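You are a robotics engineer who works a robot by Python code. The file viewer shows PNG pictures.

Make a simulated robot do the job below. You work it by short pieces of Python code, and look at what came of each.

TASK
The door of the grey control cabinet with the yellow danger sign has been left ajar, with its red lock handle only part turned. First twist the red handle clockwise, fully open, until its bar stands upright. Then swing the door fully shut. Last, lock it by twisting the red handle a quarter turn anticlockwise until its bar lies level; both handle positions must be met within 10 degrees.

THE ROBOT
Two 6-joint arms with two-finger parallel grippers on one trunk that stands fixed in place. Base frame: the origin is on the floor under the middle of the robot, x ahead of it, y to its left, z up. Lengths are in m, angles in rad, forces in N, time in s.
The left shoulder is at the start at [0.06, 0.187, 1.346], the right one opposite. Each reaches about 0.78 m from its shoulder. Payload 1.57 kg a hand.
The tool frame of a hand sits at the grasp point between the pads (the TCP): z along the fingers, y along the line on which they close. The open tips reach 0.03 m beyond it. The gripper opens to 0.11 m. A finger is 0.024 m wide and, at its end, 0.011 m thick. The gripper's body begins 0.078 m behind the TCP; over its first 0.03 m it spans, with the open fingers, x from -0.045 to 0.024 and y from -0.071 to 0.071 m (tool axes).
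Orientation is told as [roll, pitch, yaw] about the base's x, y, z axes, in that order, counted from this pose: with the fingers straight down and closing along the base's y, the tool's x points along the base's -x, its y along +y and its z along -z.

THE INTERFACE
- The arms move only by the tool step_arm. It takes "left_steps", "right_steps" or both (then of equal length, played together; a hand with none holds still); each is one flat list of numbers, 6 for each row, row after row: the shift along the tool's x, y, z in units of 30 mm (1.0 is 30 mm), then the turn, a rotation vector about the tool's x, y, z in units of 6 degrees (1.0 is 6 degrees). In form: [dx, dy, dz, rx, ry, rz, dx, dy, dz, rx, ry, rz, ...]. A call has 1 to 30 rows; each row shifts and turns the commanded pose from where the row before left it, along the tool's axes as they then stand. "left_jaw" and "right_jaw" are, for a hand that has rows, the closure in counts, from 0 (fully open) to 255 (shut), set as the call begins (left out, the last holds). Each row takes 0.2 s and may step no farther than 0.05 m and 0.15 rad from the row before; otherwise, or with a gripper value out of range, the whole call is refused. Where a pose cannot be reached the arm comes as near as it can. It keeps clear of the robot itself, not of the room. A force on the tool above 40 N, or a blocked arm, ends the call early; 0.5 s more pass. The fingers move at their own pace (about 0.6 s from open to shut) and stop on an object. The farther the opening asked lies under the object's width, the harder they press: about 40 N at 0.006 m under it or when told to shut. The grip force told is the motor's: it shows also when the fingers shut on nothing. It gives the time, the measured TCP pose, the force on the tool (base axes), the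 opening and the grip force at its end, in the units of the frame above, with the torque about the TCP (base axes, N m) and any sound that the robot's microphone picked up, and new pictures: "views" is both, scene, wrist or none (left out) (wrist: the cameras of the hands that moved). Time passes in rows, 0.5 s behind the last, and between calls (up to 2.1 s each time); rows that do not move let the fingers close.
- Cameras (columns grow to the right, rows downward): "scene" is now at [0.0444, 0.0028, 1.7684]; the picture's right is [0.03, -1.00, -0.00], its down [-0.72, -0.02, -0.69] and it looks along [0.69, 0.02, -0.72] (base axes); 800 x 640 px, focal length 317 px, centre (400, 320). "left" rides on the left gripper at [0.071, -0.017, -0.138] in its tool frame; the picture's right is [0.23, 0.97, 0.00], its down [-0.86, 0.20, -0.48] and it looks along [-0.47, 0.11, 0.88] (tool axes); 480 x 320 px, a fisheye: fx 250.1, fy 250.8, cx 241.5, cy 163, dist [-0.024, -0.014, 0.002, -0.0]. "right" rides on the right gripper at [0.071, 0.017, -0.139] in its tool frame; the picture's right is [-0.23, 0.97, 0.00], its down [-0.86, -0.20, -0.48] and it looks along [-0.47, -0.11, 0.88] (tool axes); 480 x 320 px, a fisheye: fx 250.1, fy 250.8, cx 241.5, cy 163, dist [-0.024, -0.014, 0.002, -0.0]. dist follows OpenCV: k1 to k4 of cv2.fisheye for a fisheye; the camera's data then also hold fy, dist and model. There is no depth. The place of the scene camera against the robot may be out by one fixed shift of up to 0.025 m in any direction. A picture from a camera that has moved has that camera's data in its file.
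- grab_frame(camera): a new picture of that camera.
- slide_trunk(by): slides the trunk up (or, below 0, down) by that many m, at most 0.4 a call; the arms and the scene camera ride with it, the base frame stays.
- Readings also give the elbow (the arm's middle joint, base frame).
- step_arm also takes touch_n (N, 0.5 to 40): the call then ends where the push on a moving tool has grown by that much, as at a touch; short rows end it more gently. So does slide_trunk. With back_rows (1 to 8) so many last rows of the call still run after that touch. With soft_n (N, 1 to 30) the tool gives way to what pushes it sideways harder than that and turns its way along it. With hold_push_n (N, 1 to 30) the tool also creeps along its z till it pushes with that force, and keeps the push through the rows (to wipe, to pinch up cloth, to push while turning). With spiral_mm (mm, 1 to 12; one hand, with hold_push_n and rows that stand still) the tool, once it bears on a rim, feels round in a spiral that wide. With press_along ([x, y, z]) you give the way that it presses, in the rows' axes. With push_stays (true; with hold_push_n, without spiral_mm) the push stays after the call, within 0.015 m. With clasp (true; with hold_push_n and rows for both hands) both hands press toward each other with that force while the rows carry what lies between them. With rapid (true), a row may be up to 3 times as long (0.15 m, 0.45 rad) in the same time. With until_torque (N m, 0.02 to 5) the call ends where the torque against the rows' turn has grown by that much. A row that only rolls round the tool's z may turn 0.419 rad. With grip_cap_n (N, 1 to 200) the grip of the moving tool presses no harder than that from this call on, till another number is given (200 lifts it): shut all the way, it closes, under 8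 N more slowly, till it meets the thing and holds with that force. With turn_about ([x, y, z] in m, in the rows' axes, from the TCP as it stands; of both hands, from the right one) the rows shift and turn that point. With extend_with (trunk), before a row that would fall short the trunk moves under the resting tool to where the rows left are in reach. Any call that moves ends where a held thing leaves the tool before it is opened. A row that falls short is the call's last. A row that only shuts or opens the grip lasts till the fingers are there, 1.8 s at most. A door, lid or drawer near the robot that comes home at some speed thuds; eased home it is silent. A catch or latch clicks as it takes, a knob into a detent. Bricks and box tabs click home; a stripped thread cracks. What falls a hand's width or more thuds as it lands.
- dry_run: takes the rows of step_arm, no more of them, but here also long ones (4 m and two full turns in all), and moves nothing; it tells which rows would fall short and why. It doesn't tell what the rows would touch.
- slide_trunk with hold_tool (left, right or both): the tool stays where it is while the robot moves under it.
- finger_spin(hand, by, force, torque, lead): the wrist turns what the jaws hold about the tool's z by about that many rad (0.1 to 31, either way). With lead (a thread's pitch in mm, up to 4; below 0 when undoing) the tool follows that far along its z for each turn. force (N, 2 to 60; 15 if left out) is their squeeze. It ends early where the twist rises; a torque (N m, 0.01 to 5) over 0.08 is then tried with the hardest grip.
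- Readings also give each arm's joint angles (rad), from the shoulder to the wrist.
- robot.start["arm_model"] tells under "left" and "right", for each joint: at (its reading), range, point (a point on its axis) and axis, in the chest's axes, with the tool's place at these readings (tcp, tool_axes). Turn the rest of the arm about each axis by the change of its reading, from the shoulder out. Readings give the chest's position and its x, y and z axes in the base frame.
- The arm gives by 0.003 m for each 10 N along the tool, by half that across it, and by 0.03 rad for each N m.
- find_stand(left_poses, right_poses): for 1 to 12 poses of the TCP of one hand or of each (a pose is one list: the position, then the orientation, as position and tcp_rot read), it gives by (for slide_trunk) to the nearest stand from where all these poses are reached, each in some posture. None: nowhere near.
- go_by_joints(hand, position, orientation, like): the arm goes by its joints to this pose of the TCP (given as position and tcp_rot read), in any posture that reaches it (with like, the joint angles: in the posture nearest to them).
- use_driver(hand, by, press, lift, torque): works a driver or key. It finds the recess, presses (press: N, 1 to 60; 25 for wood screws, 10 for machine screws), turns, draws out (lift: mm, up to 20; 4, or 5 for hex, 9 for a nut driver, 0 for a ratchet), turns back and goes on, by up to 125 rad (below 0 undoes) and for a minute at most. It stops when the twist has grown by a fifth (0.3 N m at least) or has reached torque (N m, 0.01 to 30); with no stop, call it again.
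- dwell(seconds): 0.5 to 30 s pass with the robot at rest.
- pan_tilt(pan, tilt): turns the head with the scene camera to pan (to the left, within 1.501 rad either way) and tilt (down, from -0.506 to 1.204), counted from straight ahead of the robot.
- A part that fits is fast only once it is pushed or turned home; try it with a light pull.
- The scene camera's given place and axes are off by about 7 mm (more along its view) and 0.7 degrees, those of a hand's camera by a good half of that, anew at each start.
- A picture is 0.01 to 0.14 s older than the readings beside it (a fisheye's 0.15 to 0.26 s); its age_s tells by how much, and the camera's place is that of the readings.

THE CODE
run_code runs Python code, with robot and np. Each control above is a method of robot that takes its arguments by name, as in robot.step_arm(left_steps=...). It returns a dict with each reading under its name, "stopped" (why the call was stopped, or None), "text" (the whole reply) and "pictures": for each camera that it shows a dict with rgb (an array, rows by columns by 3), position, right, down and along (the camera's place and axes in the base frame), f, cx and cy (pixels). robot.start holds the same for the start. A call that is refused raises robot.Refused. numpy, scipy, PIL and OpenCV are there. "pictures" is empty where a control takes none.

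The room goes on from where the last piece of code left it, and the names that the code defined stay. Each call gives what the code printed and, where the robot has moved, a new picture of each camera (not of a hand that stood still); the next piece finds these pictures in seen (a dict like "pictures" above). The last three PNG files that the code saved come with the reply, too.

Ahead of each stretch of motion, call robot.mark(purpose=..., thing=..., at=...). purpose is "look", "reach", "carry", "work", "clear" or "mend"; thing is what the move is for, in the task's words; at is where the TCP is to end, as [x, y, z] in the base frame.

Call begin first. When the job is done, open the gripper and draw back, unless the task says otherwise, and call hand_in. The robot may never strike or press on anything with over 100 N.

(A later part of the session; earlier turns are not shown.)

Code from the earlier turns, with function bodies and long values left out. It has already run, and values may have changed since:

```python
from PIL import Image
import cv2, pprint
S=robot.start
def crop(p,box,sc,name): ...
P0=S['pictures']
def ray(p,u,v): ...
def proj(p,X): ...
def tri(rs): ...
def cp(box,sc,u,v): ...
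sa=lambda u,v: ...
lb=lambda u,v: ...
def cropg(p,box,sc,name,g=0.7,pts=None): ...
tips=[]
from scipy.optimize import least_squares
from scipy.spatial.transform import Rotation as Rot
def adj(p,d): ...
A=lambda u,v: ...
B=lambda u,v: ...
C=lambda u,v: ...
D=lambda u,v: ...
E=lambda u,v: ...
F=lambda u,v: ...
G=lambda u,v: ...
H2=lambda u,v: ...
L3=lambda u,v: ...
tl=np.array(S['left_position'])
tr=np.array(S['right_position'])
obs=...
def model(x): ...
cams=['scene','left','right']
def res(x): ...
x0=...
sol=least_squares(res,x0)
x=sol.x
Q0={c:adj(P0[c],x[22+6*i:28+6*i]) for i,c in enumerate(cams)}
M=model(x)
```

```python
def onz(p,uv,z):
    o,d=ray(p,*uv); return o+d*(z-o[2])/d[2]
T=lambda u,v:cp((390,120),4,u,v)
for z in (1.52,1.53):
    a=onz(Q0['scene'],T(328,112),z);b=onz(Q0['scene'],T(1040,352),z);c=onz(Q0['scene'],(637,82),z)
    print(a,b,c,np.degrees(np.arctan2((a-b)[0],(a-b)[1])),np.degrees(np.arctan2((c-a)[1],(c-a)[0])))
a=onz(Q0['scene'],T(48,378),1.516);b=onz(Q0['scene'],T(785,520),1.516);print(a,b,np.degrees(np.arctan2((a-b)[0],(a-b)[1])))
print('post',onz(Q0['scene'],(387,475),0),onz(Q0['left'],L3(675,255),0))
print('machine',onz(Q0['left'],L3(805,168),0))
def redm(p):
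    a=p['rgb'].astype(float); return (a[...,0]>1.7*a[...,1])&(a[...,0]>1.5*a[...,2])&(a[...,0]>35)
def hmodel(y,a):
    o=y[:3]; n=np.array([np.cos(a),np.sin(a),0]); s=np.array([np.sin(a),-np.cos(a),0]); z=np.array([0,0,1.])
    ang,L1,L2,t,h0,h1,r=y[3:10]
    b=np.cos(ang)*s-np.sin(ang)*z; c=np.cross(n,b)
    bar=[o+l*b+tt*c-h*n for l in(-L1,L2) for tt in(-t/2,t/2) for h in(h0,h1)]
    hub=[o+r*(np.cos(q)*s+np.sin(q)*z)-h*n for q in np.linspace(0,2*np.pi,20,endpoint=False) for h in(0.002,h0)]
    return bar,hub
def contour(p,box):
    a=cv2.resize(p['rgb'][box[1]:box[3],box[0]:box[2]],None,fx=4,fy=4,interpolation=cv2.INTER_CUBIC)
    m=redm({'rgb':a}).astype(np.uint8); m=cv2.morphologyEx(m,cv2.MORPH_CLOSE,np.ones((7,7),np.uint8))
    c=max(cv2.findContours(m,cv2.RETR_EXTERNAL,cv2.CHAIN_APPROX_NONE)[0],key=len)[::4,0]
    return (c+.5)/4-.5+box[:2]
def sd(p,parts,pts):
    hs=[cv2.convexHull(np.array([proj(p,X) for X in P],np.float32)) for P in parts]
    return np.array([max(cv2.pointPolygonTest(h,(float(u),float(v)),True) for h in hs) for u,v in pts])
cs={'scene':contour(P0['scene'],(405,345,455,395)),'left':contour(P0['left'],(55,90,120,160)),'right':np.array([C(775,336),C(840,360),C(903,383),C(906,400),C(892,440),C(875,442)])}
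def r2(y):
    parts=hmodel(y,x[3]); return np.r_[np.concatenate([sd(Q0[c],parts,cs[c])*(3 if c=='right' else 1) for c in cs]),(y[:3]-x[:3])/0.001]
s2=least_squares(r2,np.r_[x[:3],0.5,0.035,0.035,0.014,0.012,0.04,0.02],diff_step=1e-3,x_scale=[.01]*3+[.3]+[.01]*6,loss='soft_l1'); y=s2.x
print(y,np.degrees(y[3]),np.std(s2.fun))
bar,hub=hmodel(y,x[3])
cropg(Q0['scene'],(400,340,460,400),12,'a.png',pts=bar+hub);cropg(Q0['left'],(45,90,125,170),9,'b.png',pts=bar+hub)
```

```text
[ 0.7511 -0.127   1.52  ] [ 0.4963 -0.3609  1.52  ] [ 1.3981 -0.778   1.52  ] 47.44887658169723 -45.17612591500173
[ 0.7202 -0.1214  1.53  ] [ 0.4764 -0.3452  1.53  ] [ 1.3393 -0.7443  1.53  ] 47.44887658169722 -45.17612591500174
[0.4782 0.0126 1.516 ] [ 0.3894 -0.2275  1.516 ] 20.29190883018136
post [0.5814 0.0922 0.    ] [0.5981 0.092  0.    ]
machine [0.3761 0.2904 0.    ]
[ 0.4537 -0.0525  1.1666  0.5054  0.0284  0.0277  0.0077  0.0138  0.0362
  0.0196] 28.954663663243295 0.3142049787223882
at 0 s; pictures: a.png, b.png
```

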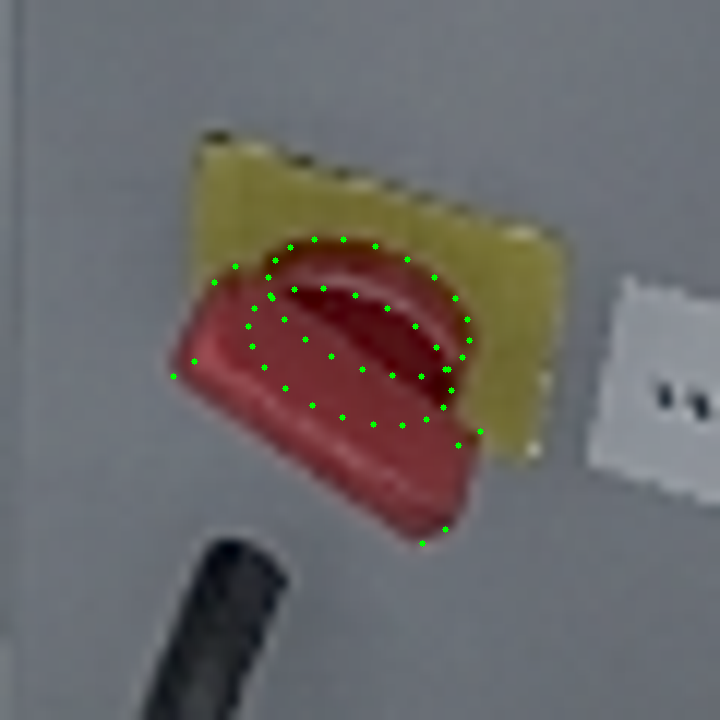

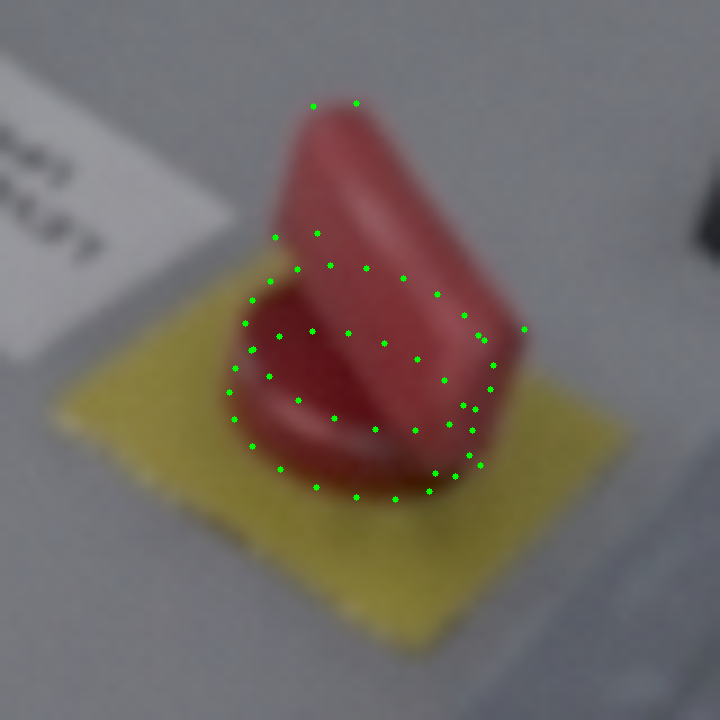

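```python
AM=S['arm_model']; CH=np.array(S['chest position'])
def fk(h,q,dz=0,allp=False):
    m=AM[h];R=np.eye(3);t=np.zeros(3);ps=[]
    for i in range(7):
        p=np.array(m['point'][i]);ps.append(R@p+t+CH+[0,0,dz])
        Ri=Rot.from_rotvec(np.array(m['axis'][i])*(q[i]-m['at'][i])).as_matrix()
        t=t+R@(p-Ri@p);R=R@Ri
    P=R@np.array(m['tcp'])+t+CH+[0,0,dz];RR=R@np.array(m['tool_axes']).T
    return (P,RR,ps) if allp else (P,RR)
idx=[0,1,3,4,5,6]
def ik(h,P,R,q0,dz=0):
    rg=np.array(AM[h]['range'])[idx]
    def f(v):
        q=np.zeros(7);q[idx]=v;p,r=fk(h,q,dz);return np.r_[p-P,0.3*Rot.from_matrix(r@R.T).as_rotvec()]
    s=least_squares(f,np.clip(np.array(q0)[idx],rg[:,0]+1e-3,rg[:,1]-1e-3),bounds=(rg[:,0],rg[:,1]))
    q=np.zeros(7);q[idx]=s.x;return q,np.linalg.norm(s.fun)
R0=np.diag([-1.,1,-1])
toR=lambda rpy:Rot.from_euler('xyz',rpy).as_matrix()@R0
torpy=lambda R:Rot.from_matrix(R@R0.T).as_euler('xyz')
HG=np.array([0.3156,-0.4316,0]); O=y[:3].copy(); YAW=-0.351
def gpose(sw,ang,off=0.048):
    Rz=Rot.from_euler('z',-sw).as_matrix(); a=YAW-sw
    o=HG+Rz@(O-HG); n=np.array([np.cos(a),np.sin(a),0]); s=np.array([np.sin(a),-np.cos(a),0])
    b=np.cos(ang)*s-np.sin(ang)*np.array([0,0,1.])
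    return o-off*n,np.column_stack([b,np.cross(n,b),n])
rad=np.radians
keys=[(0,29,.11),(0,29,.048),(0,90,.048),(13,90,.048),(27,90,.048),(27,0,.048),(27,0,.15)]
for dz in (0,-0.1,-0.2,-0.3,-0.4):
  for q0 in ([-.5,.5,0,2,0,-.5,0],[-.5,.5,0,2,2.5,1,-2],[-.5,.5,0,2,-2.5,1,2]):
    print('dz',dz,q0); q=q0
    for k in keys:
        q,e=ik('left',*gpose(rad(k[0]),rad(k[1]),k[2]),q,dz); print('  ',k,q.round(2),round(e,3))
print(robot.find_stand(left_poses=[list(P)+list(torpy(R)) for P,R in [gpose(rad(k[0]),rad(k[1]),k[2]) for k in keys]])['text'])
```

```text
dz 0 [-0.5, 0.5, 0, 2, 0, -0.5, 0]
   (0, 29, 0.11) [-0.95  0.41  0.    2.57  0.71 -0.96  0.93] 0.173
   (0, 29, 0.048) [-0.79  0.53  0.    2.41  0.5  -0.96  0.96] 0.155
   (0, 90, 0.048) [-0.78  0.53  0.    2.41  0.5  -0.96 -0.11] 0.155
   (13, 90, 0.048) [-0.49  0.8   0.    2.07 -0.11 -0.96  0.03] 0.122
   (27, 90, 0.048) [-0.38  1.15  0.    1.51 -0.54 -0.96  0.24] 0.071
   (27, 0, 0.048) [-0.38  1.15  0.    1.51 -0.54 -0.96  1.81] 0.071
   (27, 0, 0.15) [-0.26  0.85  0.    1.96 -0.67 -0.96  1.78] 0.12
dz 0 [-0.5, 0.5, 0, 2, 2.5, 1, -2]
   (0, 29, 0.11) [-0.32  1.16  0.    2.57  2.86  2.01 -2.22] 0.105
   (0, 29, 0.048) [-0.31  1.19  0.    2.46  2.86  2.01 -2.21] 0.082
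   (0, 90, 0.048) [-0.32  1.2   0.    2.44  2.86  2.01 -3.  ] 0.115
   (13, 90, 0.048) [-0.37  1.16  0.    2.09  2.86  1.66 -3.  ] 0.059
   (27, 90, 0.048) [-0.35  1.26  0.    1.62  2.64  1.34 -3.  ] 0.006
   (27, 0, 0.048) [-0.35  1.26  0.    1.64  2.66  1.35 -1.46] 0.0
   (27, 0, 0.15) [-0.19  1.2   0.    2.04  2.51  1.64 -1.62] 0.0
dz 0 [-0.5, 0.5, 0, 2, -2.5, 1, 2]
   (0, 29, 0.11) [-1.04 -0.17  0.    2.57 -1.63  0.63  3.  ] 0.255
   (0, 29, 0.048) [-0.95  0.34  0.    2.11 -1.66  0.65  3.  ] 0.251
   (0, 90, 0.048) [-0.67  1.19  0.    2.38 -2.86  1.97  3.  ] 0.086
   (13, 90, 0.048) [-0.71  1.16  0.    2.11 -2.86  1.66  3.  ] 0.074
   (27, 90, 0.048) [-0.73  1.21  0.    1.7  -2.86  1.32  3.  ] 0.123
   (27, 0, 0.048) [-0.38  1.15  0.    1.51 -0.54 -0.96  1.81] 0.071
   (27, 0, 0.15) [-0.26  0.85  0.    1.96 -0.67 -0.96  1.78] 0.12
dz -0.1 [-0.5, 0.5, 0, 2, 0, -0.5, 0]
   (0, 29, 0.11) [-0.97  0.19  0.    2.57  0.79 -0.96  0.78] 0.13
   (0, 29, 0.048) [-0.77  0.23  0.    2.57  0.47 -0.96  0.91] 0.107
   (0, 90, 0.048) [-0.77  0.23  0.    2.57  0.47 -0.96 -0.16] 0.107
   (13, 90, 0.048) [-0.49  0.51  0.    2.25 -0.1  -0.96  0.04] 0.082
   (27, 90, 0.048) [-0.37  0.86  0.    1.74 -0.54 -0.96  0.27] 0.045
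   (27, 0, 0.048) [-0.37  0.86  0.    1.74 -0.54 -0.96  1.84] 0.045
   (27, 0, 0.15) [-0.26  0.56  0.    2.14 -0.65 -0.96  1.84] 0.085
dz -0.1 [-0.5, 0.5, 0, 2, 2.5, 1, -2]
   (0, 29, 0.11) [-0.33  0.99  0.    2.57  2.86  2.01 -2.19] 0.117
   (0, 29, 0.048) [-0.32  0.97  0.    2.57  2.86  2.01 -2.19] 0.085
   (0, 90, 0.048) [-0.31  0.74  0.    2.57  2.86  1.69 -3.  ] 0.107
   (13, 90, 0.048) [-0.37  0.76  0.    2.3   2.86  1.47 -3.  ] 0.046
   (27, 90, 0.048) [-0.35  0.94  0.    1.82  2.64  1.23 -2.96] 0.0
   (27, 0, 0.048) [-0.35  0.94  0.    1.82  2.64  1.23 -1.39] 0.0
   (27, 0, 0.15) [-0.19  0.83  0.    2.23  2.51  1.5  -1.52] 0.0
dz -0.1 [-0.5, 0.5, 0, 2, -2.5, 1, 2]
   (0, 29, 0.11) [-1.1  -0.31  0.    2.57 -1.65  0.71  3.  ] 0.19
   (0, 29, 0.048) [-0.95 -0.07  0.    2.35 -1.72  0.63  3.  ] 0.195
   (0, 90, 0.048) [-0.91  0.58  0.    2.57 -2.54  1.48  3.  ] 0.064
   (13, 90, 0.048) [-0.71  0.75  0.    2.31 -2.86  1.46  3.  ] 0.063
   (27, 90, 0.048) [-0.72  0.88  0.    1.88 -2.86  1.15  3.  ] 0.119
   (27, 0, 0.048) [-0.37  0.86  0.    1.74 -0.54 -0.96  1.84] 0.045
   (27, 0, 0.15) [-0.26  0.56  0.    2.14 -0.65 -0.96  1.84] 0.085
dz -0.2 [-0.5, 0.5, 0, 2, 0, -0.5, 0]
   (0, 29, 0.11) [-1.04 -0.06  0.    2.57  0.94 -0.96  0.56] 0.085
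   (0, 29, 0.048) [-0.8   0.05  0.    2.57  0.54 -0.96  0.8 ] 0.055
   (0, 90, 0.048) [-0.8   0.05  0.    2.57  0.54 -0.96 -0.27] 0.055
   (13, 90, 0.048) [-0.49  0.3   0.    2.32 -0.11 -0.96  0.05] 0.034
   (27, 90, 0.048) [-0.36  0.64  0.    1.84 -0.57 -0.96  0.34] 0.01
   (27, 0, 0.048) [-0.36  0.64  0.    1.84 -0.57 -0.96  1.91] 0.01
   (27, 0, 0.15) [-0.24  0.34  0.    2.21 -0.68 -0.96  1.93] 0.044
dz -0.2 [-0.5, 0.5, 0, 2, 2.5, 1, -2]
   (0, 29, 0.11) [-0.39 -0.18  0.    2.57  2.86  0.63 -1.86] 0.129
   (0, 29, 0.048) [-0.32  0.21  0.    2.57  2.86  1.16 -1.97] 0.095
   (0, 90, 0.048) [-0.33  0.17  0.    2.57  2.86  1.11 -3.  ] 0.095
   (13, 90, 0.048) [-0.38  0.4   0.    2.36  2.86  1.19 -3.  ] 0.025
   (27, 90, 0.048) [-0.35  0.66  0.    1.86  2.58  1.02 -2.83] 0.0
   (27, 0, 0.048) [-0.35  0.66  0.    1.86  2.58  1.02 -1.26] 0.0
   (27, 0, 0.15) [-0.19  0.47  0.    2.27  2.47  1.25 -1.33] 0.0
dz -0.2 [-0.5, 0.5, 0, 2, -2.5, 1, 2]
   (0, 29, 0.11) [-1.18 -0.31  0.    2.49 -1.67  0.87  3.  ] 0.13
   (0, 29, 0.048) [-0.96 -0.25  0.    2.38 -1.76  0.65  3.  ] 0.135
   (0, 90, 0.048) [-0.91  0.32  0.    2.57 -2.53  1.35  2.99] 0.031
   (13, 90, 0.048) [-0.7   0.38  0.    2.37 -2.86  1.17  3.  ] 0.049
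   (27, 90, 0.048) [-0.7   0.57  0.    1.9  -2.86  0.86  2.96] 0.113
   (27, 0, 0.048) [-0.36  0.64  0.    1.84 -0.57 -0.96  1.91] 0.01
   (27, 0, 0.15) [-0.24  0.34  0.    2.21 -0.68 -0.96  1.93] 0.044
dz -0.3 [-0.5, 0.5, 0, 2, 0, -0.5, 0]
   (0, 29, 0.11) [-1.12 -0.31  0.    2.57  1.06 -0.96  0.32] 0.033
   (0, 29, 0.048) [-0.86 -0.14  0.    2.56  0.64 -0.96  0.66] 0.0
   (0, 90, 0.048) [-0.86 -0.14  0.    2.56  0.64 -0.96 -0.4 ] 0.0
   (13, 90, 0.048) [-0.48  0.11  0.    2.28 -0.13 -0.82  0.09] 0.0
   (27, 90, 0.048) [-0.35  0.45  0.    1.76 -0.71 -0.77  0.55] 0.0
   (27, 0, 0.048) [-0.35  0.45  0.    1.76 -0.71 -0.77  2.12] 0.0
   (27, 0, 0.15) [-0.19  0.19  0.    2.16 -0.8  -0.96  2.1 ] 0.0
dz -0.3 [-0.5, 0.5, 0, 2, 2.5, 1, -2]
   (0, 29, 0.11) [-0.38 -0.31  0.    2.57  2.86  0.64 -1.85] 0.092
   (0, 29, 0.048) [-0.36 -0.26  0.    2.57  2.86  0.71 -1.87] 0.073
   (0, 90, 0.048) [-0.36 -0.26  0.    2.57  2.86  0.71 -2.93] 0.073
   (13, 90, 0.048) [-0.42  0.11  0.    2.26  2.86  0.81 -2.95] 0.014
   (27, 90, 0.048) [-0.35  0.45  0.    1.76  2.44  0.77 -2.59] 0.0
   (27, 0, 0.048) [-0.35  0.45  0.    1.76  2.44  0.77 -1.02] 0.0
   (27, 0, 0.15) [-0.19  0.19  0.    2.16  2.34  0.96 -1.04] 0.0
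dz -0.3 [-0.5, 0.5, 0, 2, -2.5, 1, 2]
   (0, 29, 0.11) [-1.23 -0.31  0.    2.37 -1.71  0.97  3.  ] 0.079
   (0, 29, 0.048) [-0.96 -0.31  0.    2.31 -1.81  0.66  3.  ] 0.078
   (0, 90, 0.048) [-0.86 -0.14  0.    2.56 -2.51  0.96  2.74] 0.0
   (13, 90, 0.048) [-0.66  0.09  0.    2.25 -2.86  0.77  2.94] 0.04
   (27, 90, 0.048) [-0.66  0.36  0.    1.75 -2.86  0.47  2.89] 0.101
   (27, 0, 0.048) [-0.35  0.45  0.    1.76 -0.71 -0.77  2.12] 0.0
   (27, 0, 0.15) [-0.19  0.19  0.    2.16 -0.8  -0.96  2.1 ] 0.0
dz -0.4 [-0.5, 0.5, 0, 2, 0, -0.5, 0]
   (0, 29, 0.11) [-1.14 -0.31  0.    2.34  1.18 -0.96  0.09] 0.046
   (0, 29, 0.048) [-0.86 -0.31  0.    2.27  0.99 -0.64  0.18] 0.005
   (0, 90, 0.048) [-0.86 -0.31  0.    2.27  0.99 -0.64 -0.88] 0.005
   (13, 90, 0.048) [-0.48 -0.06  0.    2.03 -0.25 -0.41  0.23] 0.0
   (27, 90, 0.048) [-0.35  0.33  0.    1.52 -1.06 -0.54  1.  ] 0.0
   (27, 0, 0.048) [-0.35  0.33  0.    1.52 -1.06 -0.54  2.57] 0.0
   (27, 0, 0.15) [-0.19  0.03  0.    1.92 -1.09 -0.72  2.54] 0.0
dz -0.4 [-0.5, 0.5, 0, 2, 2.5, 1, -2]
   (0, 29, 0.11) [-0.39 -0.31  0.    2.42  2.86  0.61 -1.84] 0.104
   (0, 29, 0.048) [-0.43 -0.31  0.    2.23  2.86  0.33 -1.81] 0.066
   (0, 90, 0.048) [-0.86 -0.31  0.    2.27  0.99 -0.64 -0.88] 0.005
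   (13, 90, 0.048) [-0.48 -0.06  0.    2.03 -0.25 -0.41  0.23] 0.0
   (27, 90, 0.048) [-0.35  0.33  0.    1.52 -1.06 -0.54  1.  ] 0.0
   (27, 0, 0.048) [-0.35  0.33  0.    1.52 -1.06 -0.54  2.57] 0.0
   (27, 0, 0.15) [-0.19  0.03  0.    1.92 -1.09 -0.72  2.54] 0.0
dz -0.4 [-0.5, 0.5, 0, 2, -2.5, 1, 2]
   (0, 29, 0.11) [-1.22 -0.31  0.    2.23 -1.77  0.99  3.  ] 0.051
   (0, 29, 0.048) [-0.92 -0.31  0.    2.16 -1.86  0.62  3.  ] 0.025
   (0, 90, 0.048) [-0.86 -0.31  0.    2.27 -2.16  0.64  2.26] 0.005
   (13, 90, 0.048) [-0.6  -0.07  0.    2.   -2.86  0.36  2.88] 0.027
   (27, 90, 0.048) [-0.61  0.28  0.    1.46 -2.86  0.09  2.86] 0.086
   (27, 0, 0.048) [-0.35  0.33  0.    1.52 -1.06 -0.54  2.57] 0.0
   (27, 0, 0.15) [-0.19  0.03  0.    1.92 -1.09 -0.72  2.54] 0.0
solution.py:74: UserWarning: Gimbal lock detected. Setting third angle to zero since it is not possible to uniquely determine all angles.
by: None
at 0 s; pictures: scene
```

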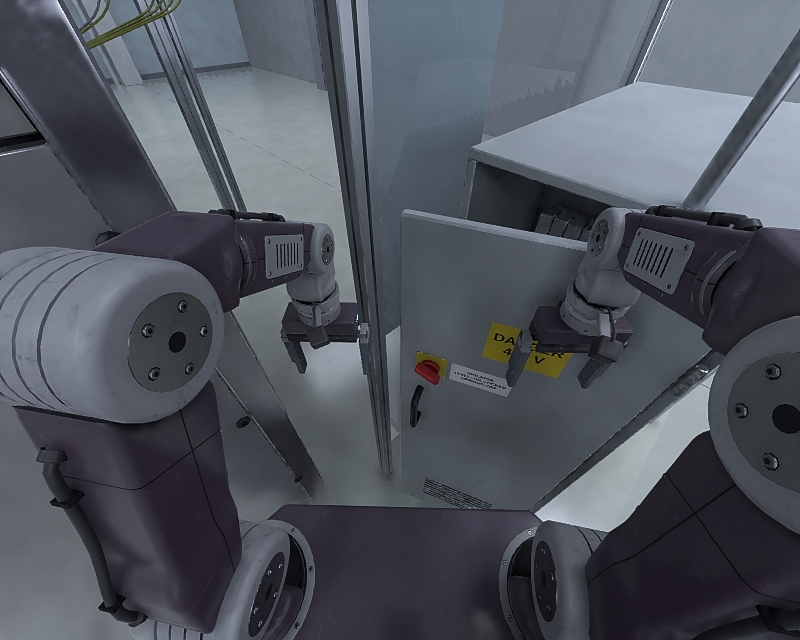

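```python
import warnings; warnings.filterwarnings('ignore')
FL=np.diag([-1.,-1,1])
keys=[(0,29,.09),(0,29,.048),(0,90,.048),(13,90,.048),(27,90,.048),(27,0,.048),(27,0,.15)]
for flip in (0,1):
  for dz in (0,-0.15,-0.2,-0.25,-0.3,-0.35):
    best=None
    for q0 in ([-1,.5,0,2,1.8,1.5,-1],[-1,.5,0,2,1.8,1.5,1.5],[-1,.5,0,2,-1.8,1.5,1],[-1,.5,0,2,-1.8,1.5,-1.5]):
        q=q0;out=[]
        for k in keys:
            P,R=gpose(rad(k[0]),rad(k[1]),k[2]); q,e=ik('right',P,R@FL if flip else R,q,dz); out.append((k,q.round(2),round(e,3)))
        s=sum(o[2] for o in out)
        if best is None or s<best[0]: best=(s,out)
    print('flip',flip,'dz',dz)
    for o in best[1]: print('  ',*o)
  print(robot.find_stand(right_poses=[list(P)+list(torpy(R@FL if flip else R)) for P,R in [gpose(rad(k[0]),rad(k[1]),k[2]) for k in keys]])['text'])
for z in(1.22,1.25,1.3): print(onz(Q0['scene'],(290,505),z),onz(Q0['scene'],(530,511),z))
```

```text
flip 0 dz 0
   (0, 29, 0.09) [-1.26  1.2   0.    2.14 -1.53  1.56  2.27] 0.0
   (0, 29, 0.048) [-1.1   1.2   0.    2.13 -1.69  1.59  2.26] 0.0
   (0, 90, 0.048) [-1.11  1.14  0.    1.96 -1.6   1.54  3.  ] 0.052
   (13, 90, 0.048) [-0.83  1.22  0.    1.78 -1.72  1.55  3.  ] 0.003
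   (27, 90, 0.048) [-0.61  1.35  0.    1.32 -1.7   1.51  2.68] 0.0
   (27, 0, 0.048) [-0.61  1.35  0.    1.32 -1.7   1.51  1.11] 0.0
   (27, 0, 0.15) [-0.85  1.35  0.    1.34 -1.48  1.61  1.11] 0.0
flip 0 dz -0.15
   (0, 29, 0.09) [-1.26  0.62  0.    2.38 -1.53  1.58  1.93] 0.0
   (0, 29, 0.048) [-1.1   0.62  0.    2.37 -1.69  1.55  1.92] 0.0
   (0, 90, 0.048) [-1.1   0.62  0.    2.37 -1.69  1.55  2.99] 0.0
   (13, 90, 0.048) [-0.83  0.73  0.    2.01 -1.72  1.51  2.75] 0.0
   (27, 90, 0.048) [-0.61  0.92  0.    1.56 -1.68  1.48  2.48] 0.0
   (27, 0, 0.048) [-0.61  0.92  0.    1.56 -1.68  1.48  0.91] 0.0
   (27, 0, 0.15) [-0.85  0.91  0.    1.57 -1.49  1.63  0.91] 0.0
flip 0 dz -0.2
   (0, 29, 0.09) [-1.26  0.42  0.    2.38 -1.53  1.58  1.74] 0.0
   (0, 29, 0.048) [-1.1   0.43  0.    2.37 -1.68  1.53  1.74] 0.0
   (0, 90, 0.048) [-1.1   0.43  0.    2.37 -1.68  1.53  2.8 ] 0.0
   (13, 90, 0.048) [-0.83  0.59  0.    2.02 -1.71  1.49  2.61] 0.0
   (27, 90, 0.048) [-0.61  0.8   0.    1.56 -1.67  1.47  2.36] 0.0
   (27, 0, 0.048) [-0.61  0.8   0.    1.56 -1.67  1.47  0.79] 0.0
   (27, 0, 0.15) [-0.85  0.79  0.    1.57 -1.5   1.64  0.8 ] 0.0
flip 0 dz -0.25
   (0, 29, 0.09) [-1.26  0.25  0.    2.34 -1.54  1.59  1.53] 0.0
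   (0, 29, 0.048) [-1.1   0.26  0.    2.34 -1.67  1.51  1.53] 0.0
   (0, 90, 0.048) [-1.1   0.26  0.    2.34 -1.67  1.51  2.6 ] 0.0
   (13, 90, 0.048) [-0.83  0.46  0.    1.98 -1.69  1.47  2.45] 0.0
   (27, 90, 0.048) [-0.61  0.7   0.    1.53 -1.66  1.46  2.23] 0.0
   (27, 0, 0.048) [-0.61  0.7   0.    1.53 -1.66  1.46  0.66] 0.0
   (27, 0, 0.15) [-0.85  0.69  0.    1.54 -1.51  1.65  0.66] 0.0
flip 0 dz -0.3
   (0, 29, 0.09) [-1.26  0.11  0.    2.27 -1.54  1.6   1.32] 0.0
   (0, 29, 0.048) [-1.1   0.12  0.    2.26 -1.66  1.49  1.32] 0.0
   (0, 90, 0.048) [-1.1   0.12  0.    2.26 -1.66  1.49  2.38] 0.0
   (13, 90, 0.048) [-0.83  0.35  0.    1.92 -1.67  1.45  2.28] 0.0
   (27, 90, 0.048) [-0.61  0.62  0.    1.46 -1.64  1.45  2.08] 0.0
   (27, 0, 0.048) [-0.61  0.62  0.    1.46 -1.64  1.45  0.51] 0.0
   (27, 0, 0.15) [-0.85  0.61  0.    1.47 -1.52  1.66  0.51] 0.0
flip 0 dz -0.35
   (0, 29, 0.09) [-1.26  0.01  0.    2.16 -1.55  1.6   1.11] 0.0
   (0, 29, 0.048) [-1.1   0.02  0.    2.15 -1.64  1.47  1.11] 0.0
   (0, 90, 0.048) [-1.1   0.02  0.    2.15 -1.64  1.47  2.17] 0.0
   (13, 90, 0.048) [-0.83  0.27  0.    1.82 -1.65  1.43  2.1 ] 0.0
   (27, 90, 0.048) [-0.61  0.57  0.    1.35 -1.62  1.44  1.92] 0.0
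   (27, 0, 0.048) [-0.61  0.57  0.    1.35 -1.62  1.44  0.34] 0.0
   (27, 0, 0.15) [-0.85  0.56  0.    1.36 -1.54  1.66  0.35] 0.0
by: None
flip 1 dz 0
   (0, 29, 0.09) [-1.26  1.2   0.    2.14 -1.53  1.56 -0.87] 0.0
   (0, 29, 0.048) [-1.1   1.2   0.    2.13 -1.69  1.59 -0.88] 0.0
   (0, 90, 0.048) [-1.1   1.2   0.    2.13 -1.69  1.59  0.18] 0.0
   (13, 90, 0.048) [-0.83  1.22  0.    1.8  -1.73  1.55 -0.12] 0.0
   (27, 90, 0.048) [-0.61  1.35  0.    1.32 -1.7   1.51 -0.46] 0.0
   (27, 0, 0.048) [-0.61  1.35  0.    1.32 -1.7   1.51 -2.03] 0.0
   (27, 0, 0.15) [-0.85  1.35  0.    1.34 -1.48  1.61 -2.03] 0.0
flip 1 dz -0.15
   (0, 29, 0.09) [-1.26  0.62  0.    2.38 -1.53  1.58 -1.22] 0.0
   (0, 29, 0.048) [-1.1   0.62  0.    2.37 -1.69  1.55 -1.22] 0.0
   (0, 90, 0.048) [-1.1   0.62  0.    2.37 -1.69  1.55 -0.16] 0.0
   (13, 90, 0.048) [-0.83  0.73  0.    2.01 -1.72  1.51 -0.39] 0.0
   (27, 90, 0.048) [-0.61  0.92  0.    1.55 -1.68  1.48 -0.66] 0.0
   (27, 0, 0.048) [-0.61  0.92  0.    1.56 -1.68  1.48 -2.23] 0.0
   (27, 0, 0.15) [-0.85  0.91  0.    1.57 -1.49  1.63 -2.23] 0.0
flip 1 dz -0.2
   (0, 29, 0.09) [-1.26  0.42  0.    2.38 -1.53  1.58 -1.4 ] 0.0
   (0, 29, 0.048) [-1.1   0.43  0.    2.37 -1.68  1.53 -1.4 ] 0.0
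   (0, 90, 0.048) [-1.1   0.43  0.    2.37 -1.68  1.53 -0.34] 0.0
   (13, 90, 0.048) [-0.83  0.59  0.    2.02 -1.71  1.49 -0.53] 0.0
   (27, 90, 0.048) [-0.61  0.8   0.    1.56 -1.67  1.47 -0.78] 0.0
   (27, 0, 0.048) [-0.61  0.8   0.    1.56 -1.67  1.47 -2.35] 0.0
   (27, 0, 0.15) [-0.85  0.79  0.    1.57 -1.5   1.64 -2.34] 0.0
flip 1 dz -0.25
   (0, 29, 0.09) [-1.26  0.25  0.    2.34 -1.54  1.59 -1.61] 0.0
   (0, 29, 0.048) [-1.1   0.26  0.    2.34 -1.67  1.51 -1.61] 0.0
   (0, 90, 0.048) [-1.1   0.26  0.    2.33 -1.67  1.51 -0.54] 0.0
   (13, 90, 0.048) [-0.83  0.46  0.    1.98 -1.69  1.47 -0.69] 0.0
   (27, 90, 0.048) [-0.61  0.7   0.    1.53 -1.66  1.46 -0.91] 0.0
   (27, 0, 0.048) [-0.61  0.7   0.    1.53 -1.66  1.46 -2.48] 0.0
   (27, 0, 0.15) [-0.85  0.69  0.    1.54 -1.51  1.65 -2.48] 0.0
flip 1 dz -0.3
   (0, 29, 0.09) [-1.26  0.11  0.    2.27 -1.54  1.6  -1.82] 0.0
   (0, 29, 0.048) [-1.1   0.12  0.    2.26 -1.66  1.49 -1.82] 0.0
   (0, 90, 0.048) [-1.1   0.12  0.    2.26 -1.66  1.49 -0.76] 0.0
   (13, 90, 0.048) [-0.83  0.35  0.    1.92 -1.67  1.45 -0.87] 0.0
   (27, 90, 0.048) [-0.61  0.62  0.    1.46 -1.64  1.45 -1.06] 0.0
   (27, 0, 0.048) [-0.61  0.62  0.    1.46 -1.64  1.45 -2.63] 0.0
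   (27, 0, 0.15) [-0.85  0.61  0.    1.47 -1.52  1.66 -2.63] 0.0
flip 1 dz -0.35
   (0, 29, 0.09) [-1.26  0.01  0.    2.16 -1.55  1.6  -2.03] 0.0
   (0, 29, 0.048) [-1.1   0.02  0.    2.15 -1.64  1.47 -2.03] 0.0
   (0, 90, 0.048) [-1.1   0.02  0.    2.15 -1.64  1.47 -0.97] 0.0
   (13, 90, 0.048) [-0.83  0.27  0.    1.82 -1.65  1.43 -1.05] 0.0
   (27, 90, 0.048) [-0.61  0.57  0.    1.35 -1.62  1.44 -1.23] 0.0
   (27, 0, 0.048) [-0.61  0.57  0.    1.35 -1.62  1.44 -2.8 ] 0.0
   (27, 0, 0.15) [-0.85  0.56  0.    1.36 -1.54  1.66 -2.79] 0.0
by: None
[0.1563 0.1725 1.22  ] [ 0.1568 -0.1827  1.22  ]
[0.1496 0.1629 1.25  ] [ 0.15   -0.1722  1.25  ]
[0.1383 0.147  1.3   ] [ 0.1386 -0.1547  1.3   ]
at 0 s; pictures: scene
```

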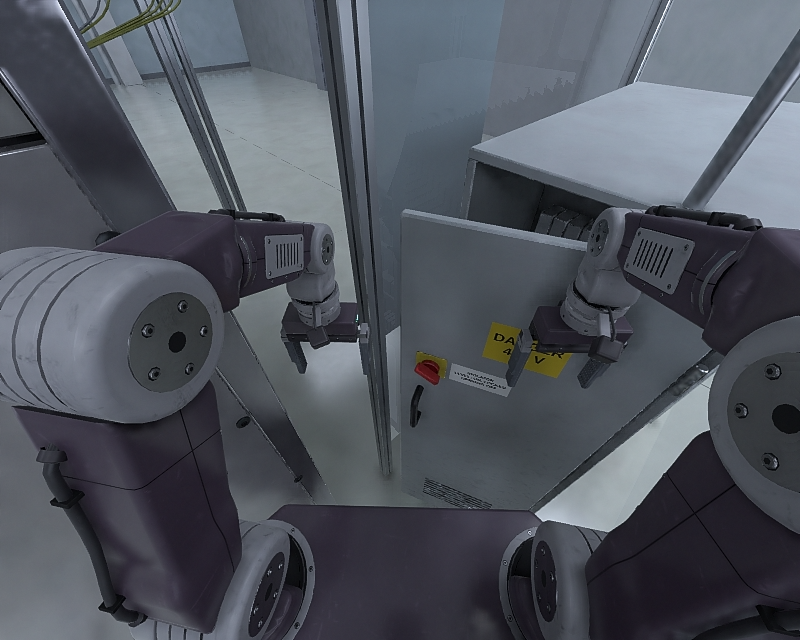

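```python
def fs(h,PRs):
    return robot.find_stand(**{h+'_poses':[[float(v) for v in list(P)+list(torpy(R))] for P,R in PRs]})['by']
for h in ('right','left'):
  for flip in (0,1):
    out=[]
    for k in keys:
        P,R=gpose(rad(k[0]),rad(k[1]),k[2]); out.append((k,fs(h,[(P,R@FL if flip else R)])))
    print(h,flip,out)
def rows_between(P,R,targets):
    rows=[]
    for P2,R2 in targets:
        rows+=list(R.T@(P2-P)/0.03)+list(Rot.from_matrix(R.T@R2).as_rotvec()/rad(6)); P,R=P2,R2
    return [float(v) for v in rows]
cur=lambda r,h:(np.array(r[h+'_position']),toR(r[h+'_tcp_rot']))
for h in ('right','left'):
    print(robot.dry_run(**{h+'_steps':rows_between(*cur(S,h),[gpose(rad(k[0]),rad(k[1]),k[2]) for k in keys])})['text'])
```

```text
right 0 [((0, 29, 0.09), -0.2), ((0, 29, 0.048), -0.2), ((0, 90, 0.048), -0.2), ((13, 90, 0.048), -0.1), ((27, 90, 0.048), -0.3), ((27, 0, 0.048), -0.3), ((27, 0, 0.15), 0.0)]
right 1 [((0, 29, 0.09), -0.2), ((0, 29, 0.048), -0.2), ((0, 90, 0.048), -0.2), ((13, 90, 0.048), 0.0), ((27, 90, 0.048), -0.3), ((27, 0, 0.048), -0.3), ((27, 0, 0.15), 0.0)]
left 0 [((0, 29, 0.09), None), ((0, 29, 0.048), -0.3), ((0, 90, 0.048), -0.3), ((13, 90, 0.048), -0.3), ((27, 90, 0.048), -0.1), ((27, 0, 0.048), 0.0), ((27, 0, 0.15), 0.0)]
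left 1 [((0, 29, 0.09), None), ((0, 29, 0.048), -0.3), ((0, 90, 0.048), -0.3), ((13, 90, 0.048), -0.4), ((27, 90, 0.048), 0.0), ((27, 0, 0.048), 0.0), ((27, 0, 0.15), 0.0)]
right hand would fall short: row 1, 2, 3, 4, 5, 6, 7 (row 1: the arm would meet the robot's body; short by 0.059 m and 0.367 rad; another posture of the arm reaches the last pose; with extend_with the robot looks for a place from which the rows are in reach)
left hand would fall short: row 1, 2, 3, 4, 5 (row 1: joint 3 at its end (1 is at the shoulder); short by 0.121 m and 1.047 rad; another posture of the arm reaches the last pose; with extend_with the robot looks for a place from which the rows are in reach)
at 0 s; pictures: scene
```

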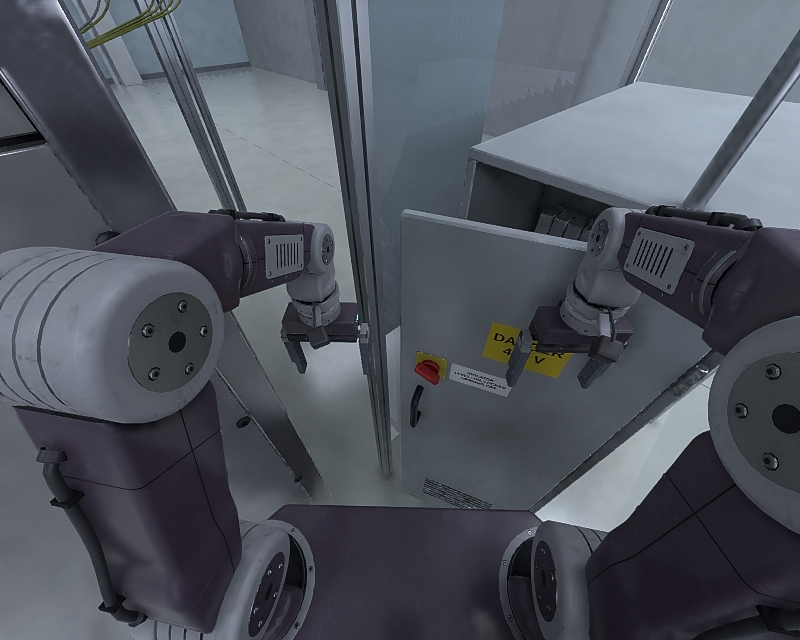

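```python
def tilt(P,R,t):
    R2=R@Rot.from_euler('y',t).as_matrix(); c=P+0.02*R[:,2]
    return c-0.02*R2[:,2],R2
rgL=np.array(AM['left']['range'])[idx]
for tau in (0,10,20,30):
  for dz in (-0.2,-0.25,-0.28,-0.31,-0.34):
    q=[-.5,.5,0,2,0,-.5,0];o=[]
    for k in keys:
        q,e=ik('left',*tilt(*gpose(rad(k[0]),rad(k[1]),k[2]),rad(tau)),q,dz); o.append(round(min((q[idx]-rgL[:,0]).min(),(rgL[:,1]-q[idx]).min())-e,2))
    print(tau,dz,np.array(o))
cropg(P0['left'],(220,0,480,320),3,'a.png');cropg(P0['scene'],(0,0,400,540),2,'b.png')
for uv in [(268,56),(300,38),(350,14),(380,0)]: print(uv,onz(Q0['left'],uv,0))
def az(p,uv):
    o,d=ray(p,*uv);return o[:2],np.degrees(np.arctan2(d[1],d[0]))
for uv in [(60,0),(172,205),(232,315),(330,495),(0,75),(110,230),(225,350),(312,495)]: print('scene',uv,az(Q0['scene'],uv))
for uv in [(300,80),(380,155),(470,270),(300,110),(420,300)]: print('left',uv,az(Q0['left'],uv))
```

```text
0 -0.2 [-0.07 -0.05 -0.05 -0.03 -0.01 -0.01 -0.04]
0 -0.25 [-0.05 -0.03 -0.03 -0.01  0.06  0.06 -0.02]
0 -0.28 [-0.03 -0.01 -0.01  0.06  0.14  0.14 -0.01]
0 -0.31 [-0.02  0.03  0.03  0.18  0.21  0.21  0.03]
0 -0.34 [-0.01  0.07  0.07  0.31  0.29  0.29  0.1 ]
10 -0.2 [-0.07 -0.04 -0.02  0.09  0.22 -0.02 -0.06]
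10 -0.25 [-0.05 -0.02  0.01  0.3   0.33 -0.01 -0.04]
10 -0.28 [-0.03 -0.01  0.08  0.36  0.39  0.02 -0.03]
10 -0.31 [-0.03  0.04  0.05  0.32  0.45  0.07 -0.02]
10 -0.34 [-0.04 -0.    0.01  0.28  0.48  0.12 -0.01]
20 -0.2 [-0.06 -0.03  0.03  0.34  0.47 -0.04 -0.08]
20 -0.25 [-0.04 -0.01  0.12  0.39  0.53 -0.03 -0.07]
20 -0.28 [-0.02  0.04  0.07 -0.02  0.54 -0.03 -0.06]
20 -0.31 [-0.03  0.02  0.03  0.31  0.52 -0.02 -0.06]
20 -0.34 [-0.04 -0.01  0.01  0.29  0.48 -0.01 -0.05]
30 -0.2 [-0.03 -0.    0.18 -0.02  0.58 -0.07 -0.11]
30 -0.25 [-0.01  0.08  0.12  0.39  0.5  -0.07 -0.1 ]
30 -0.28 [-0.01  0.11  0.09  0.37  0.76  0.77  0.6 ]
30 -0.31 [-0.02  0.06  0.07  0.35  0.77  0.78  0.61]
30 -0.34 [-0.03  0.03  0.07  0.35  0.79  0.79  0.62]
(268, 56) [0.3787 0.292  0.    ]
(300, 38) [0.2251 0.4399 0.    ]
(350, 14) [-0.0277  0.6914  0.    ]
(380, 0) [-0.2148  0.8648  0.    ]
scene (60, 0) (array([0.0362, 0.003 ]), np.float64(38.46487366744112))
scene (172, 205) (array([0.0362, 0.003 ]), np.float64(38.60336780529191))
scene (232, 315) (array([0.0362, 0.003 ]), np.float64(38.769875368978575))
scene (330, 495) (array([0.0362, 0.003 ]), np.float64(39.73379272406549))
scene (0, 75) (array([0.0362, 0.003 ]), np.float64(46.729928588037176))
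scene (110, 230) (array([0.0362, 0.003 ]), np.float64(47.166673545942814))
scene (225, 350) (array([0.0362, 0.003 ]), np.float64(43.359935564828476))
scene (312, 495) (array([0.0362, 0.003 ]), np.float64(46.09407501260578))
left (300, 80) (array([0.3088, 0.1216]), np.float64(68.05449051973879))
left (380, 155) (array([0.3088, 0.1216]), np.float64(67.33297164724787))
left (470, 270) (array([0.3088, 0.1216]), np.float64(67.64896936808))
left (300, 110) (array([0.3088, 0.1216]), np.float64(53.04079754790496))
left (420, 300) (array([0.3088, 0.1216]), np.float64(54.74396941604416))
at 0 s; pictures: a.png, b.png
```

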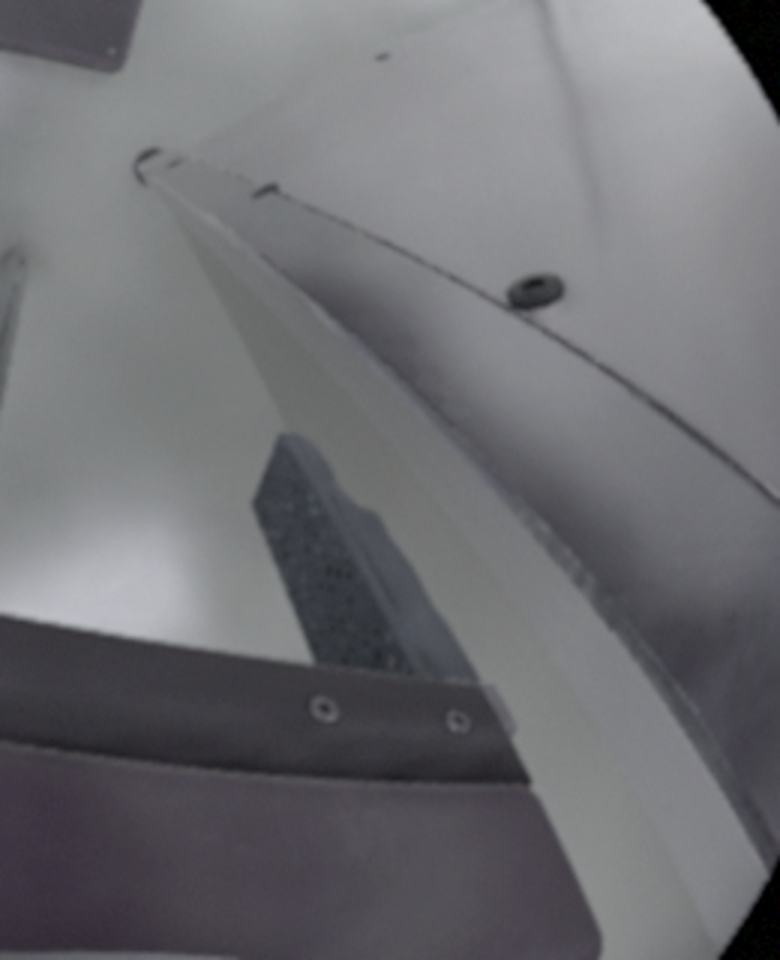

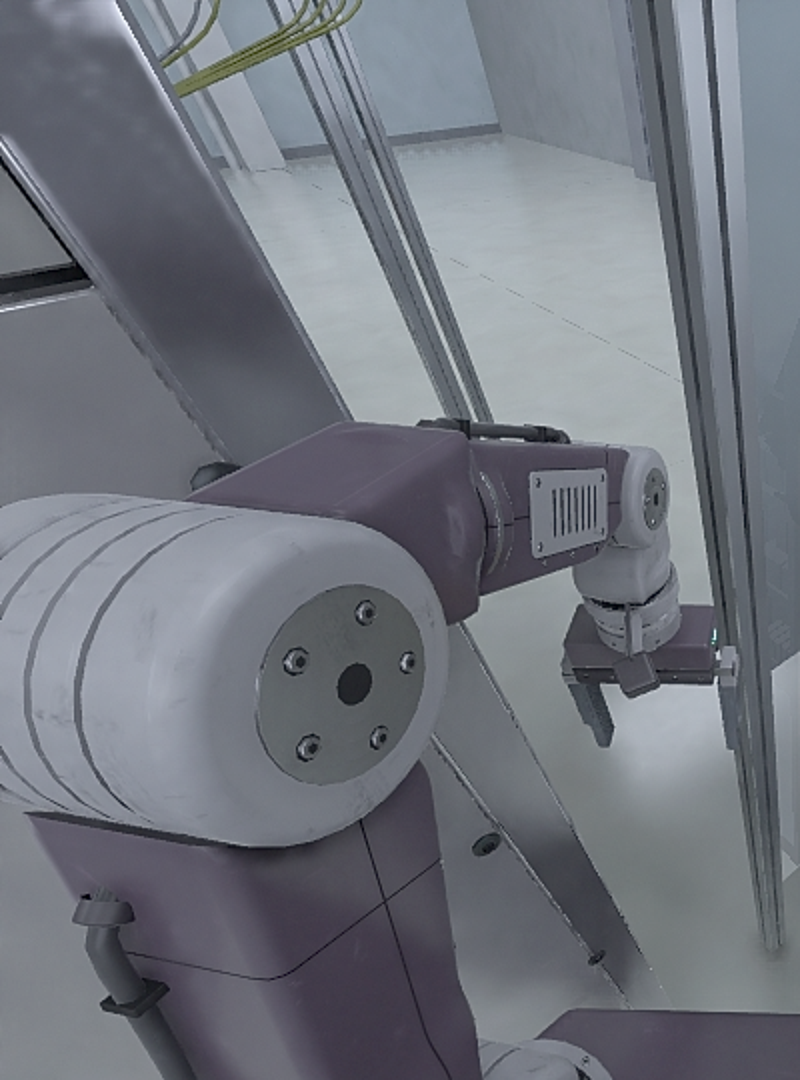

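```python
from scipy.spatial.transform import Slerp
DZ=0.25; UP=np.array([0,0,DZ])
def bez(Ps,t):
    Ps=[np.array(p,float) for p in Ps]
    while len(Ps)>1: Ps=[(1-t)*a+t*b for a,b in zip(Ps,Ps[1:])]
    return Ps[0]
def path(Ps,Ra,Rb,n,rp=1.0):
    sl=Slerp([0,1],Rot.from_matrix([Ra,Rb]));out=[]
    for i in range(1,n+1):
        u=i/n;t=0.5*u+0.5*(3*u*u-2*u**3);out.append((bez(Ps,t),sl(min(1,t**rp)).as_matrix()))
    return out
HP=np.array([[a,b,c] for a in(-.012,.012) for b in(-.066,.066) for c in(.03,-.07)]+[[a,b,c] for a in(-.025,.025) for b in(-.08,.08) for c in(-.078,-.13)]+[[a,b,c] for a in(.05,.095) for b in(-.03,.03) for c in(-.125,-.17)]+[[a,b,-.25] for a in(-.035,.035) for b in(-.035,.035)])
Pr,Rr=cur(S,'right');Pl,Rl=cur(S,'left')
Pg,Rg=gpose(0,rad(29),0.09)
pr=path([Pr,[0.29,-0.13,1.35],Pg+UP],Rr,Rg,20,1.15)
pl=path([Pl,[0.29,0.18,1.30],[0.235,0.255,1.32]],Rl,toR([0,0,0.5]),20)
n0=np.array([np.cos(YAW),np.sin(YAW),0])
q=S['right_joint angles'];ql=S['left_joint angles']
for (P,R),(P2,R2) in zip([(Pr,Rr)]+pr,[(Pl,Rl)]+pl):
    q,e=ik('right',P,R,q);ql,e2=ik('left',P2,R2,ql)
    X=P+HP@R.T;X2=P2+HP@R2.T
    print(q.round(2),round(e,3),'door',((O-X)@n0).min().round(3),'|',ql.round(2),round(e2,3),'mach',((0.642-X2[:,0]-X2[:,1])/1.414).min().round(3))
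later=[gpose(rad(k[0]),rad(k[1]),k[2]) for k in [(0,29,.048),(0,95,.048),(7,90,.048),(14,90,.048),(21,90,.048),(29,90,.048),(27,-5,.048),(27,0,.10),(27,0,.15)]]
later=[(P+UP,R) for P,R in later]
print(robot.dry_run(right_steps=rows_between(Pr,Rr,pr+later),left_steps=rows_between(Pl,Rl,pl+[pl[-1]]*len(later)))['text'])
rr=np.array(rows_between(Pr,Rr,pr)).reshape(-1,6);print(np.linalg.norm(rr[:,:3],axis=1).max()*.03,np.linalg.norm(rr[:,3:],axis=1).max()*rad(6))
for uv in [(316,20),(345,200),(366,20),(373,200)]: print('scene',uv,az(Q0['scene'],uv))
for uv in [L3(545,560),L3(632,560)]: print('left',uv,az(Q0['left'],uv))
```

```text
[ 0.16 -0.01  0.    1.97  0.    1.18 -0.17] 0.0 door -0.0 | [-0.15  0.21  0.    1.89  0.    1.05  0.15] 0.0 mach 0.011
[ 0.13 -0.04  0.    2.   -0.02  1.16 -0.14] 0.0 door 0.006 | [-0.14  0.19  0.    1.91  0.    1.05  0.16] 0.0 mach 0.014
[ 0.08 -0.08  0.    2.04 -0.04  1.13 -0.09] 0.0 door 0.013 | [-0.13  0.16  0.    1.94  0.    1.04  0.17] 0.0 mach 0.017
[ 0.02 -0.13  0.    2.08 -0.08  1.1  -0.03] 0.0 door 0.021 | [-0.13  0.13  0.    1.97  0.    1.04  0.18] 0.0 mach 0.02
[-0.06 -0.18  0.    2.13 -0.14  1.06  0.05] 0.0 door 0.029 | [-0.11  0.1   0.    2.    0.    1.04  0.19] 0.0 mach 0.024
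[-0.16 -0.23  0.    2.17 -0.22  1.03  0.17] 0.0 door 0.033 | [-0.1   0.07  0.    2.03  0.    1.04  0.2 ] 0.0 mach 0.028
[-0.28 -0.27  0.    2.21 -0.32  1.01  0.31] 0.0 door 0.036 | [-0.09  0.04  0.    2.06  0.    1.04  0.22] 0.0 mach 0.032
[-0.42 -0.3   0.    2.25 -0.44  1.01  0.47] 0.0 door 0.038 | [-0.07  0.    0.    2.09  0.    1.05  0.23] 0.0 mach 0.036
[-0.57 -0.31  0.    2.28 -0.56  1.03  0.65] 0.0 door 0.041 | [-0.05 -0.04  0.    2.12  0.    1.05  0.23] 0.0 mach 0.04
[-0.72 -0.3   0.    2.31 -0.69  1.07  0.82] 0.0 door 0.043 | [-0.02 -0.07  0.    2.15  0.    1.06  0.24] 0.0 mach 0.043
[-0.86 -0.27  0.    2.33 -0.81  1.13  0.97] 0.0 door 0.045 | [ 0.01 -0.11  0.    2.18  0.    1.07  0.24] 0.0 mach 0.047
[-0.98 -0.23  0.    2.34 -0.91  1.19  1.1 ] 0.0 door 0.048 | [ 0.04 -0.14  0.    2.2   0.    1.08  0.24] 0.0 mach 0.05
[-1.07 -0.17  0.    2.35 -1.    1.25  1.21] 0.0 door 0.049 | [ 0.08 -0.17  0.    2.22  0.    1.1   0.24] 0.0 mach 0.052
[-1.15 -0.11  0.    2.35 -1.08  1.31  1.29] 0.0 door 0.051 | [ 0.11 -0.2   0.    2.24  0.    1.11  0.23] 0.0 mach 0.055
[-1.2  -0.05  0.    2.35 -1.16  1.36  1.36] 0.0 door 0.053 | [ 0.15 -0.23  0.    2.25 -0.    1.12  0.22] 0.0 mach 0.056
[-1.24  0.02  0.    2.35 -1.23  1.41  1.41] 0.0 door 0.055 | [ 0.2  -0.25  0.    2.26 -0.    1.13  0.2 ] 0.0 mach 0.058
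[-1.26  0.08  0.    2.35 -1.3   1.45  1.45] 0.0 door 0.056 | [ 0.24 -0.27  0.    2.27 -0.    1.15  0.19] 0.0 mach 0.059
[-1.27  0.13  0.    2.35 -1.37  1.49  1.48] 0.0 door 0.057 | [ 0.28 -0.29  0.    2.27 -0.    1.16  0.17] 0.0 mach 0.06
[-1.27  0.18  0.    2.35 -1.43  1.53  1.5 ] 0.0 door 0.059 | [ 0.31 -0.3   0.    2.28 -0.    1.17  0.15] 0.0 mach 0.06
[-1.27  0.22  0.    2.34 -1.49  1.56  1.52] 0.0 door 0.059 | [ 0.35 -0.31  0.    2.28 -0.    1.17  0.14] 0.0 mach 0.061
[-1.26  0.25  0.    2.34 -1.54  1.59  1.53] 0.0 door 0.06 | [ 0.37 -0.31  0.    2.28 -0.    1.18  0.13] 0.0 mach 0.061
every row is in reach
0.0149802850165563 0.1108984508792399
scene (316, 20) (array([0.0362, 0.003 ]), np.float64(12.320726616997327))
scene (345, 200) (array([0.0362, 0.003 ]), np.float64(11.74448771325743))
scene (366, 20) (array([0.0362, 0.003 ]), np.float64(5.868094030037029))
scene (373, 200) (array([0.0362, 0.003 ]), np.float64(6.581000915154149))
left (181.16666666666666, 186.16666666666666) (array([0.3088, 0.1216]), np.float64(-10.267999787011963))
left (210.16666666666666, 186.16666666666666) (array([0.3088, 0.1216]), np.float64(0.7081121128746178))
at 0 s; pictures: scene
```

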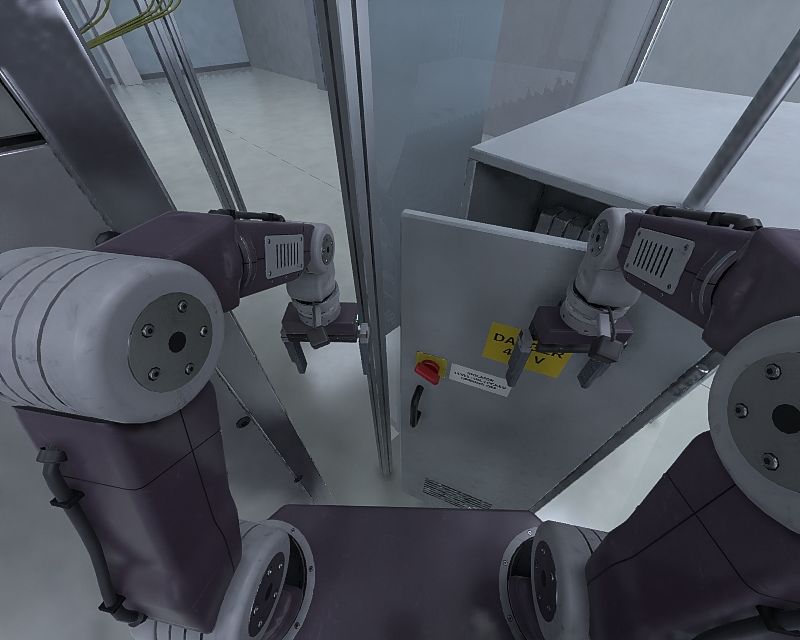

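```python
pr=path([Pr,[0.285,-0.13,1.305],Pg+UP],Rr,Rg,18,1.15)
pl=path([Pl,[0.29,0.18,1.28],[0.24,0.255,1.28]],Rl,toR([0,0,0.5]),18)
q=S['right_joint angles'];ql=S['left_joint angles'];o=[]
for (P,R),(P2,R2) in zip(pr,pl):
    q,e=ik('right',P,R,q);ql,e2=ik('left',P2,R2,ql);o.append([q[1],q[3],ql[1],ql[3],((O-(P+HP@R.T))@n0).min()])
o=np.array(o);print(o.min(0),o.max(0),o[:,4])
t=robot.dry_run(right_steps=rows_between(Pr,Rr,pr+later),left_steps=rows_between(Pl,Rl,pl+[pl[-1]]*len(later)))['text'];print(t)
if t.startswith('every row'):
    robot.mark(purpose='reach',thing='red lock handle',at=[float(v) for v in Pg+UP])
    r=robot.step_arm(right_steps=rows_between(Pr,Rr,pr),left_steps=rows_between(Pl,Rl,pl),right_jaw=150);print(r['text'])
```

```text
[-0.2884  2.0113 -0.2441  1.9159  0.0065] [0.2538 2.4056 0.1852 2.3892 0.06  ] [0.0065 0.0151 0.0253 0.0322 0.0359 0.0393 0.0424 0.0452 0.0478 0.05
 0.0521 0.0539 0.0555 0.0569 0.058  0.0589 0.0596 0.06  ]
every row is in reach
clock: 4.8
left_position: [0.2394, 0.2551, 1.2814]
left_tcp_rot: [0.0, 0.001, 0.5]
left_force: [-0.4, -0.2, -0.1]
left_moment: [0.02, 0.03, -0.03]
left_finger_gap: 0.1099
left_grip_force: 0.1
left_joint angles: [0.358, -0.246, 0.0, 2.389, 0.0, 0.998, 0.141]
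left_elbow: [0.0255, 0.1707, 1.6318]
right_position: [0.37, -0.0212, 1.418]
right_tcp_rot: [-1.572, -0.506, 1.217]
right_force: [0.3, 0.1, -0.2]
right_moment: [0.0, 0.01, 0.01]
right_finger_gap: 0.0455
right_grip_force: 0.0
right_joint angles: [-1.253, 0.253, 0.0, 2.339, -1.539, 1.59, 1.524]
right_elbow: [0.0928, -0.088, 1.6135]
left joints allow a turn about the tool's z of: [3.142, -2.793]
right joints allow a turn about the tool's z of: [1.396, -4.538]
trunk travel left (down, up): [-0.874, 0.116]
chest position: [-0.001, 0.0019, 1.3456]
chest axes: [[1.0, 0.0, 0.0003], [0.0, 1.0, -0.0007], [-0.0003, 0.0007, 1.0]]
head pan, tilt: [0.031, 0.808]
at 5 s; pictures: scene, right, left
```

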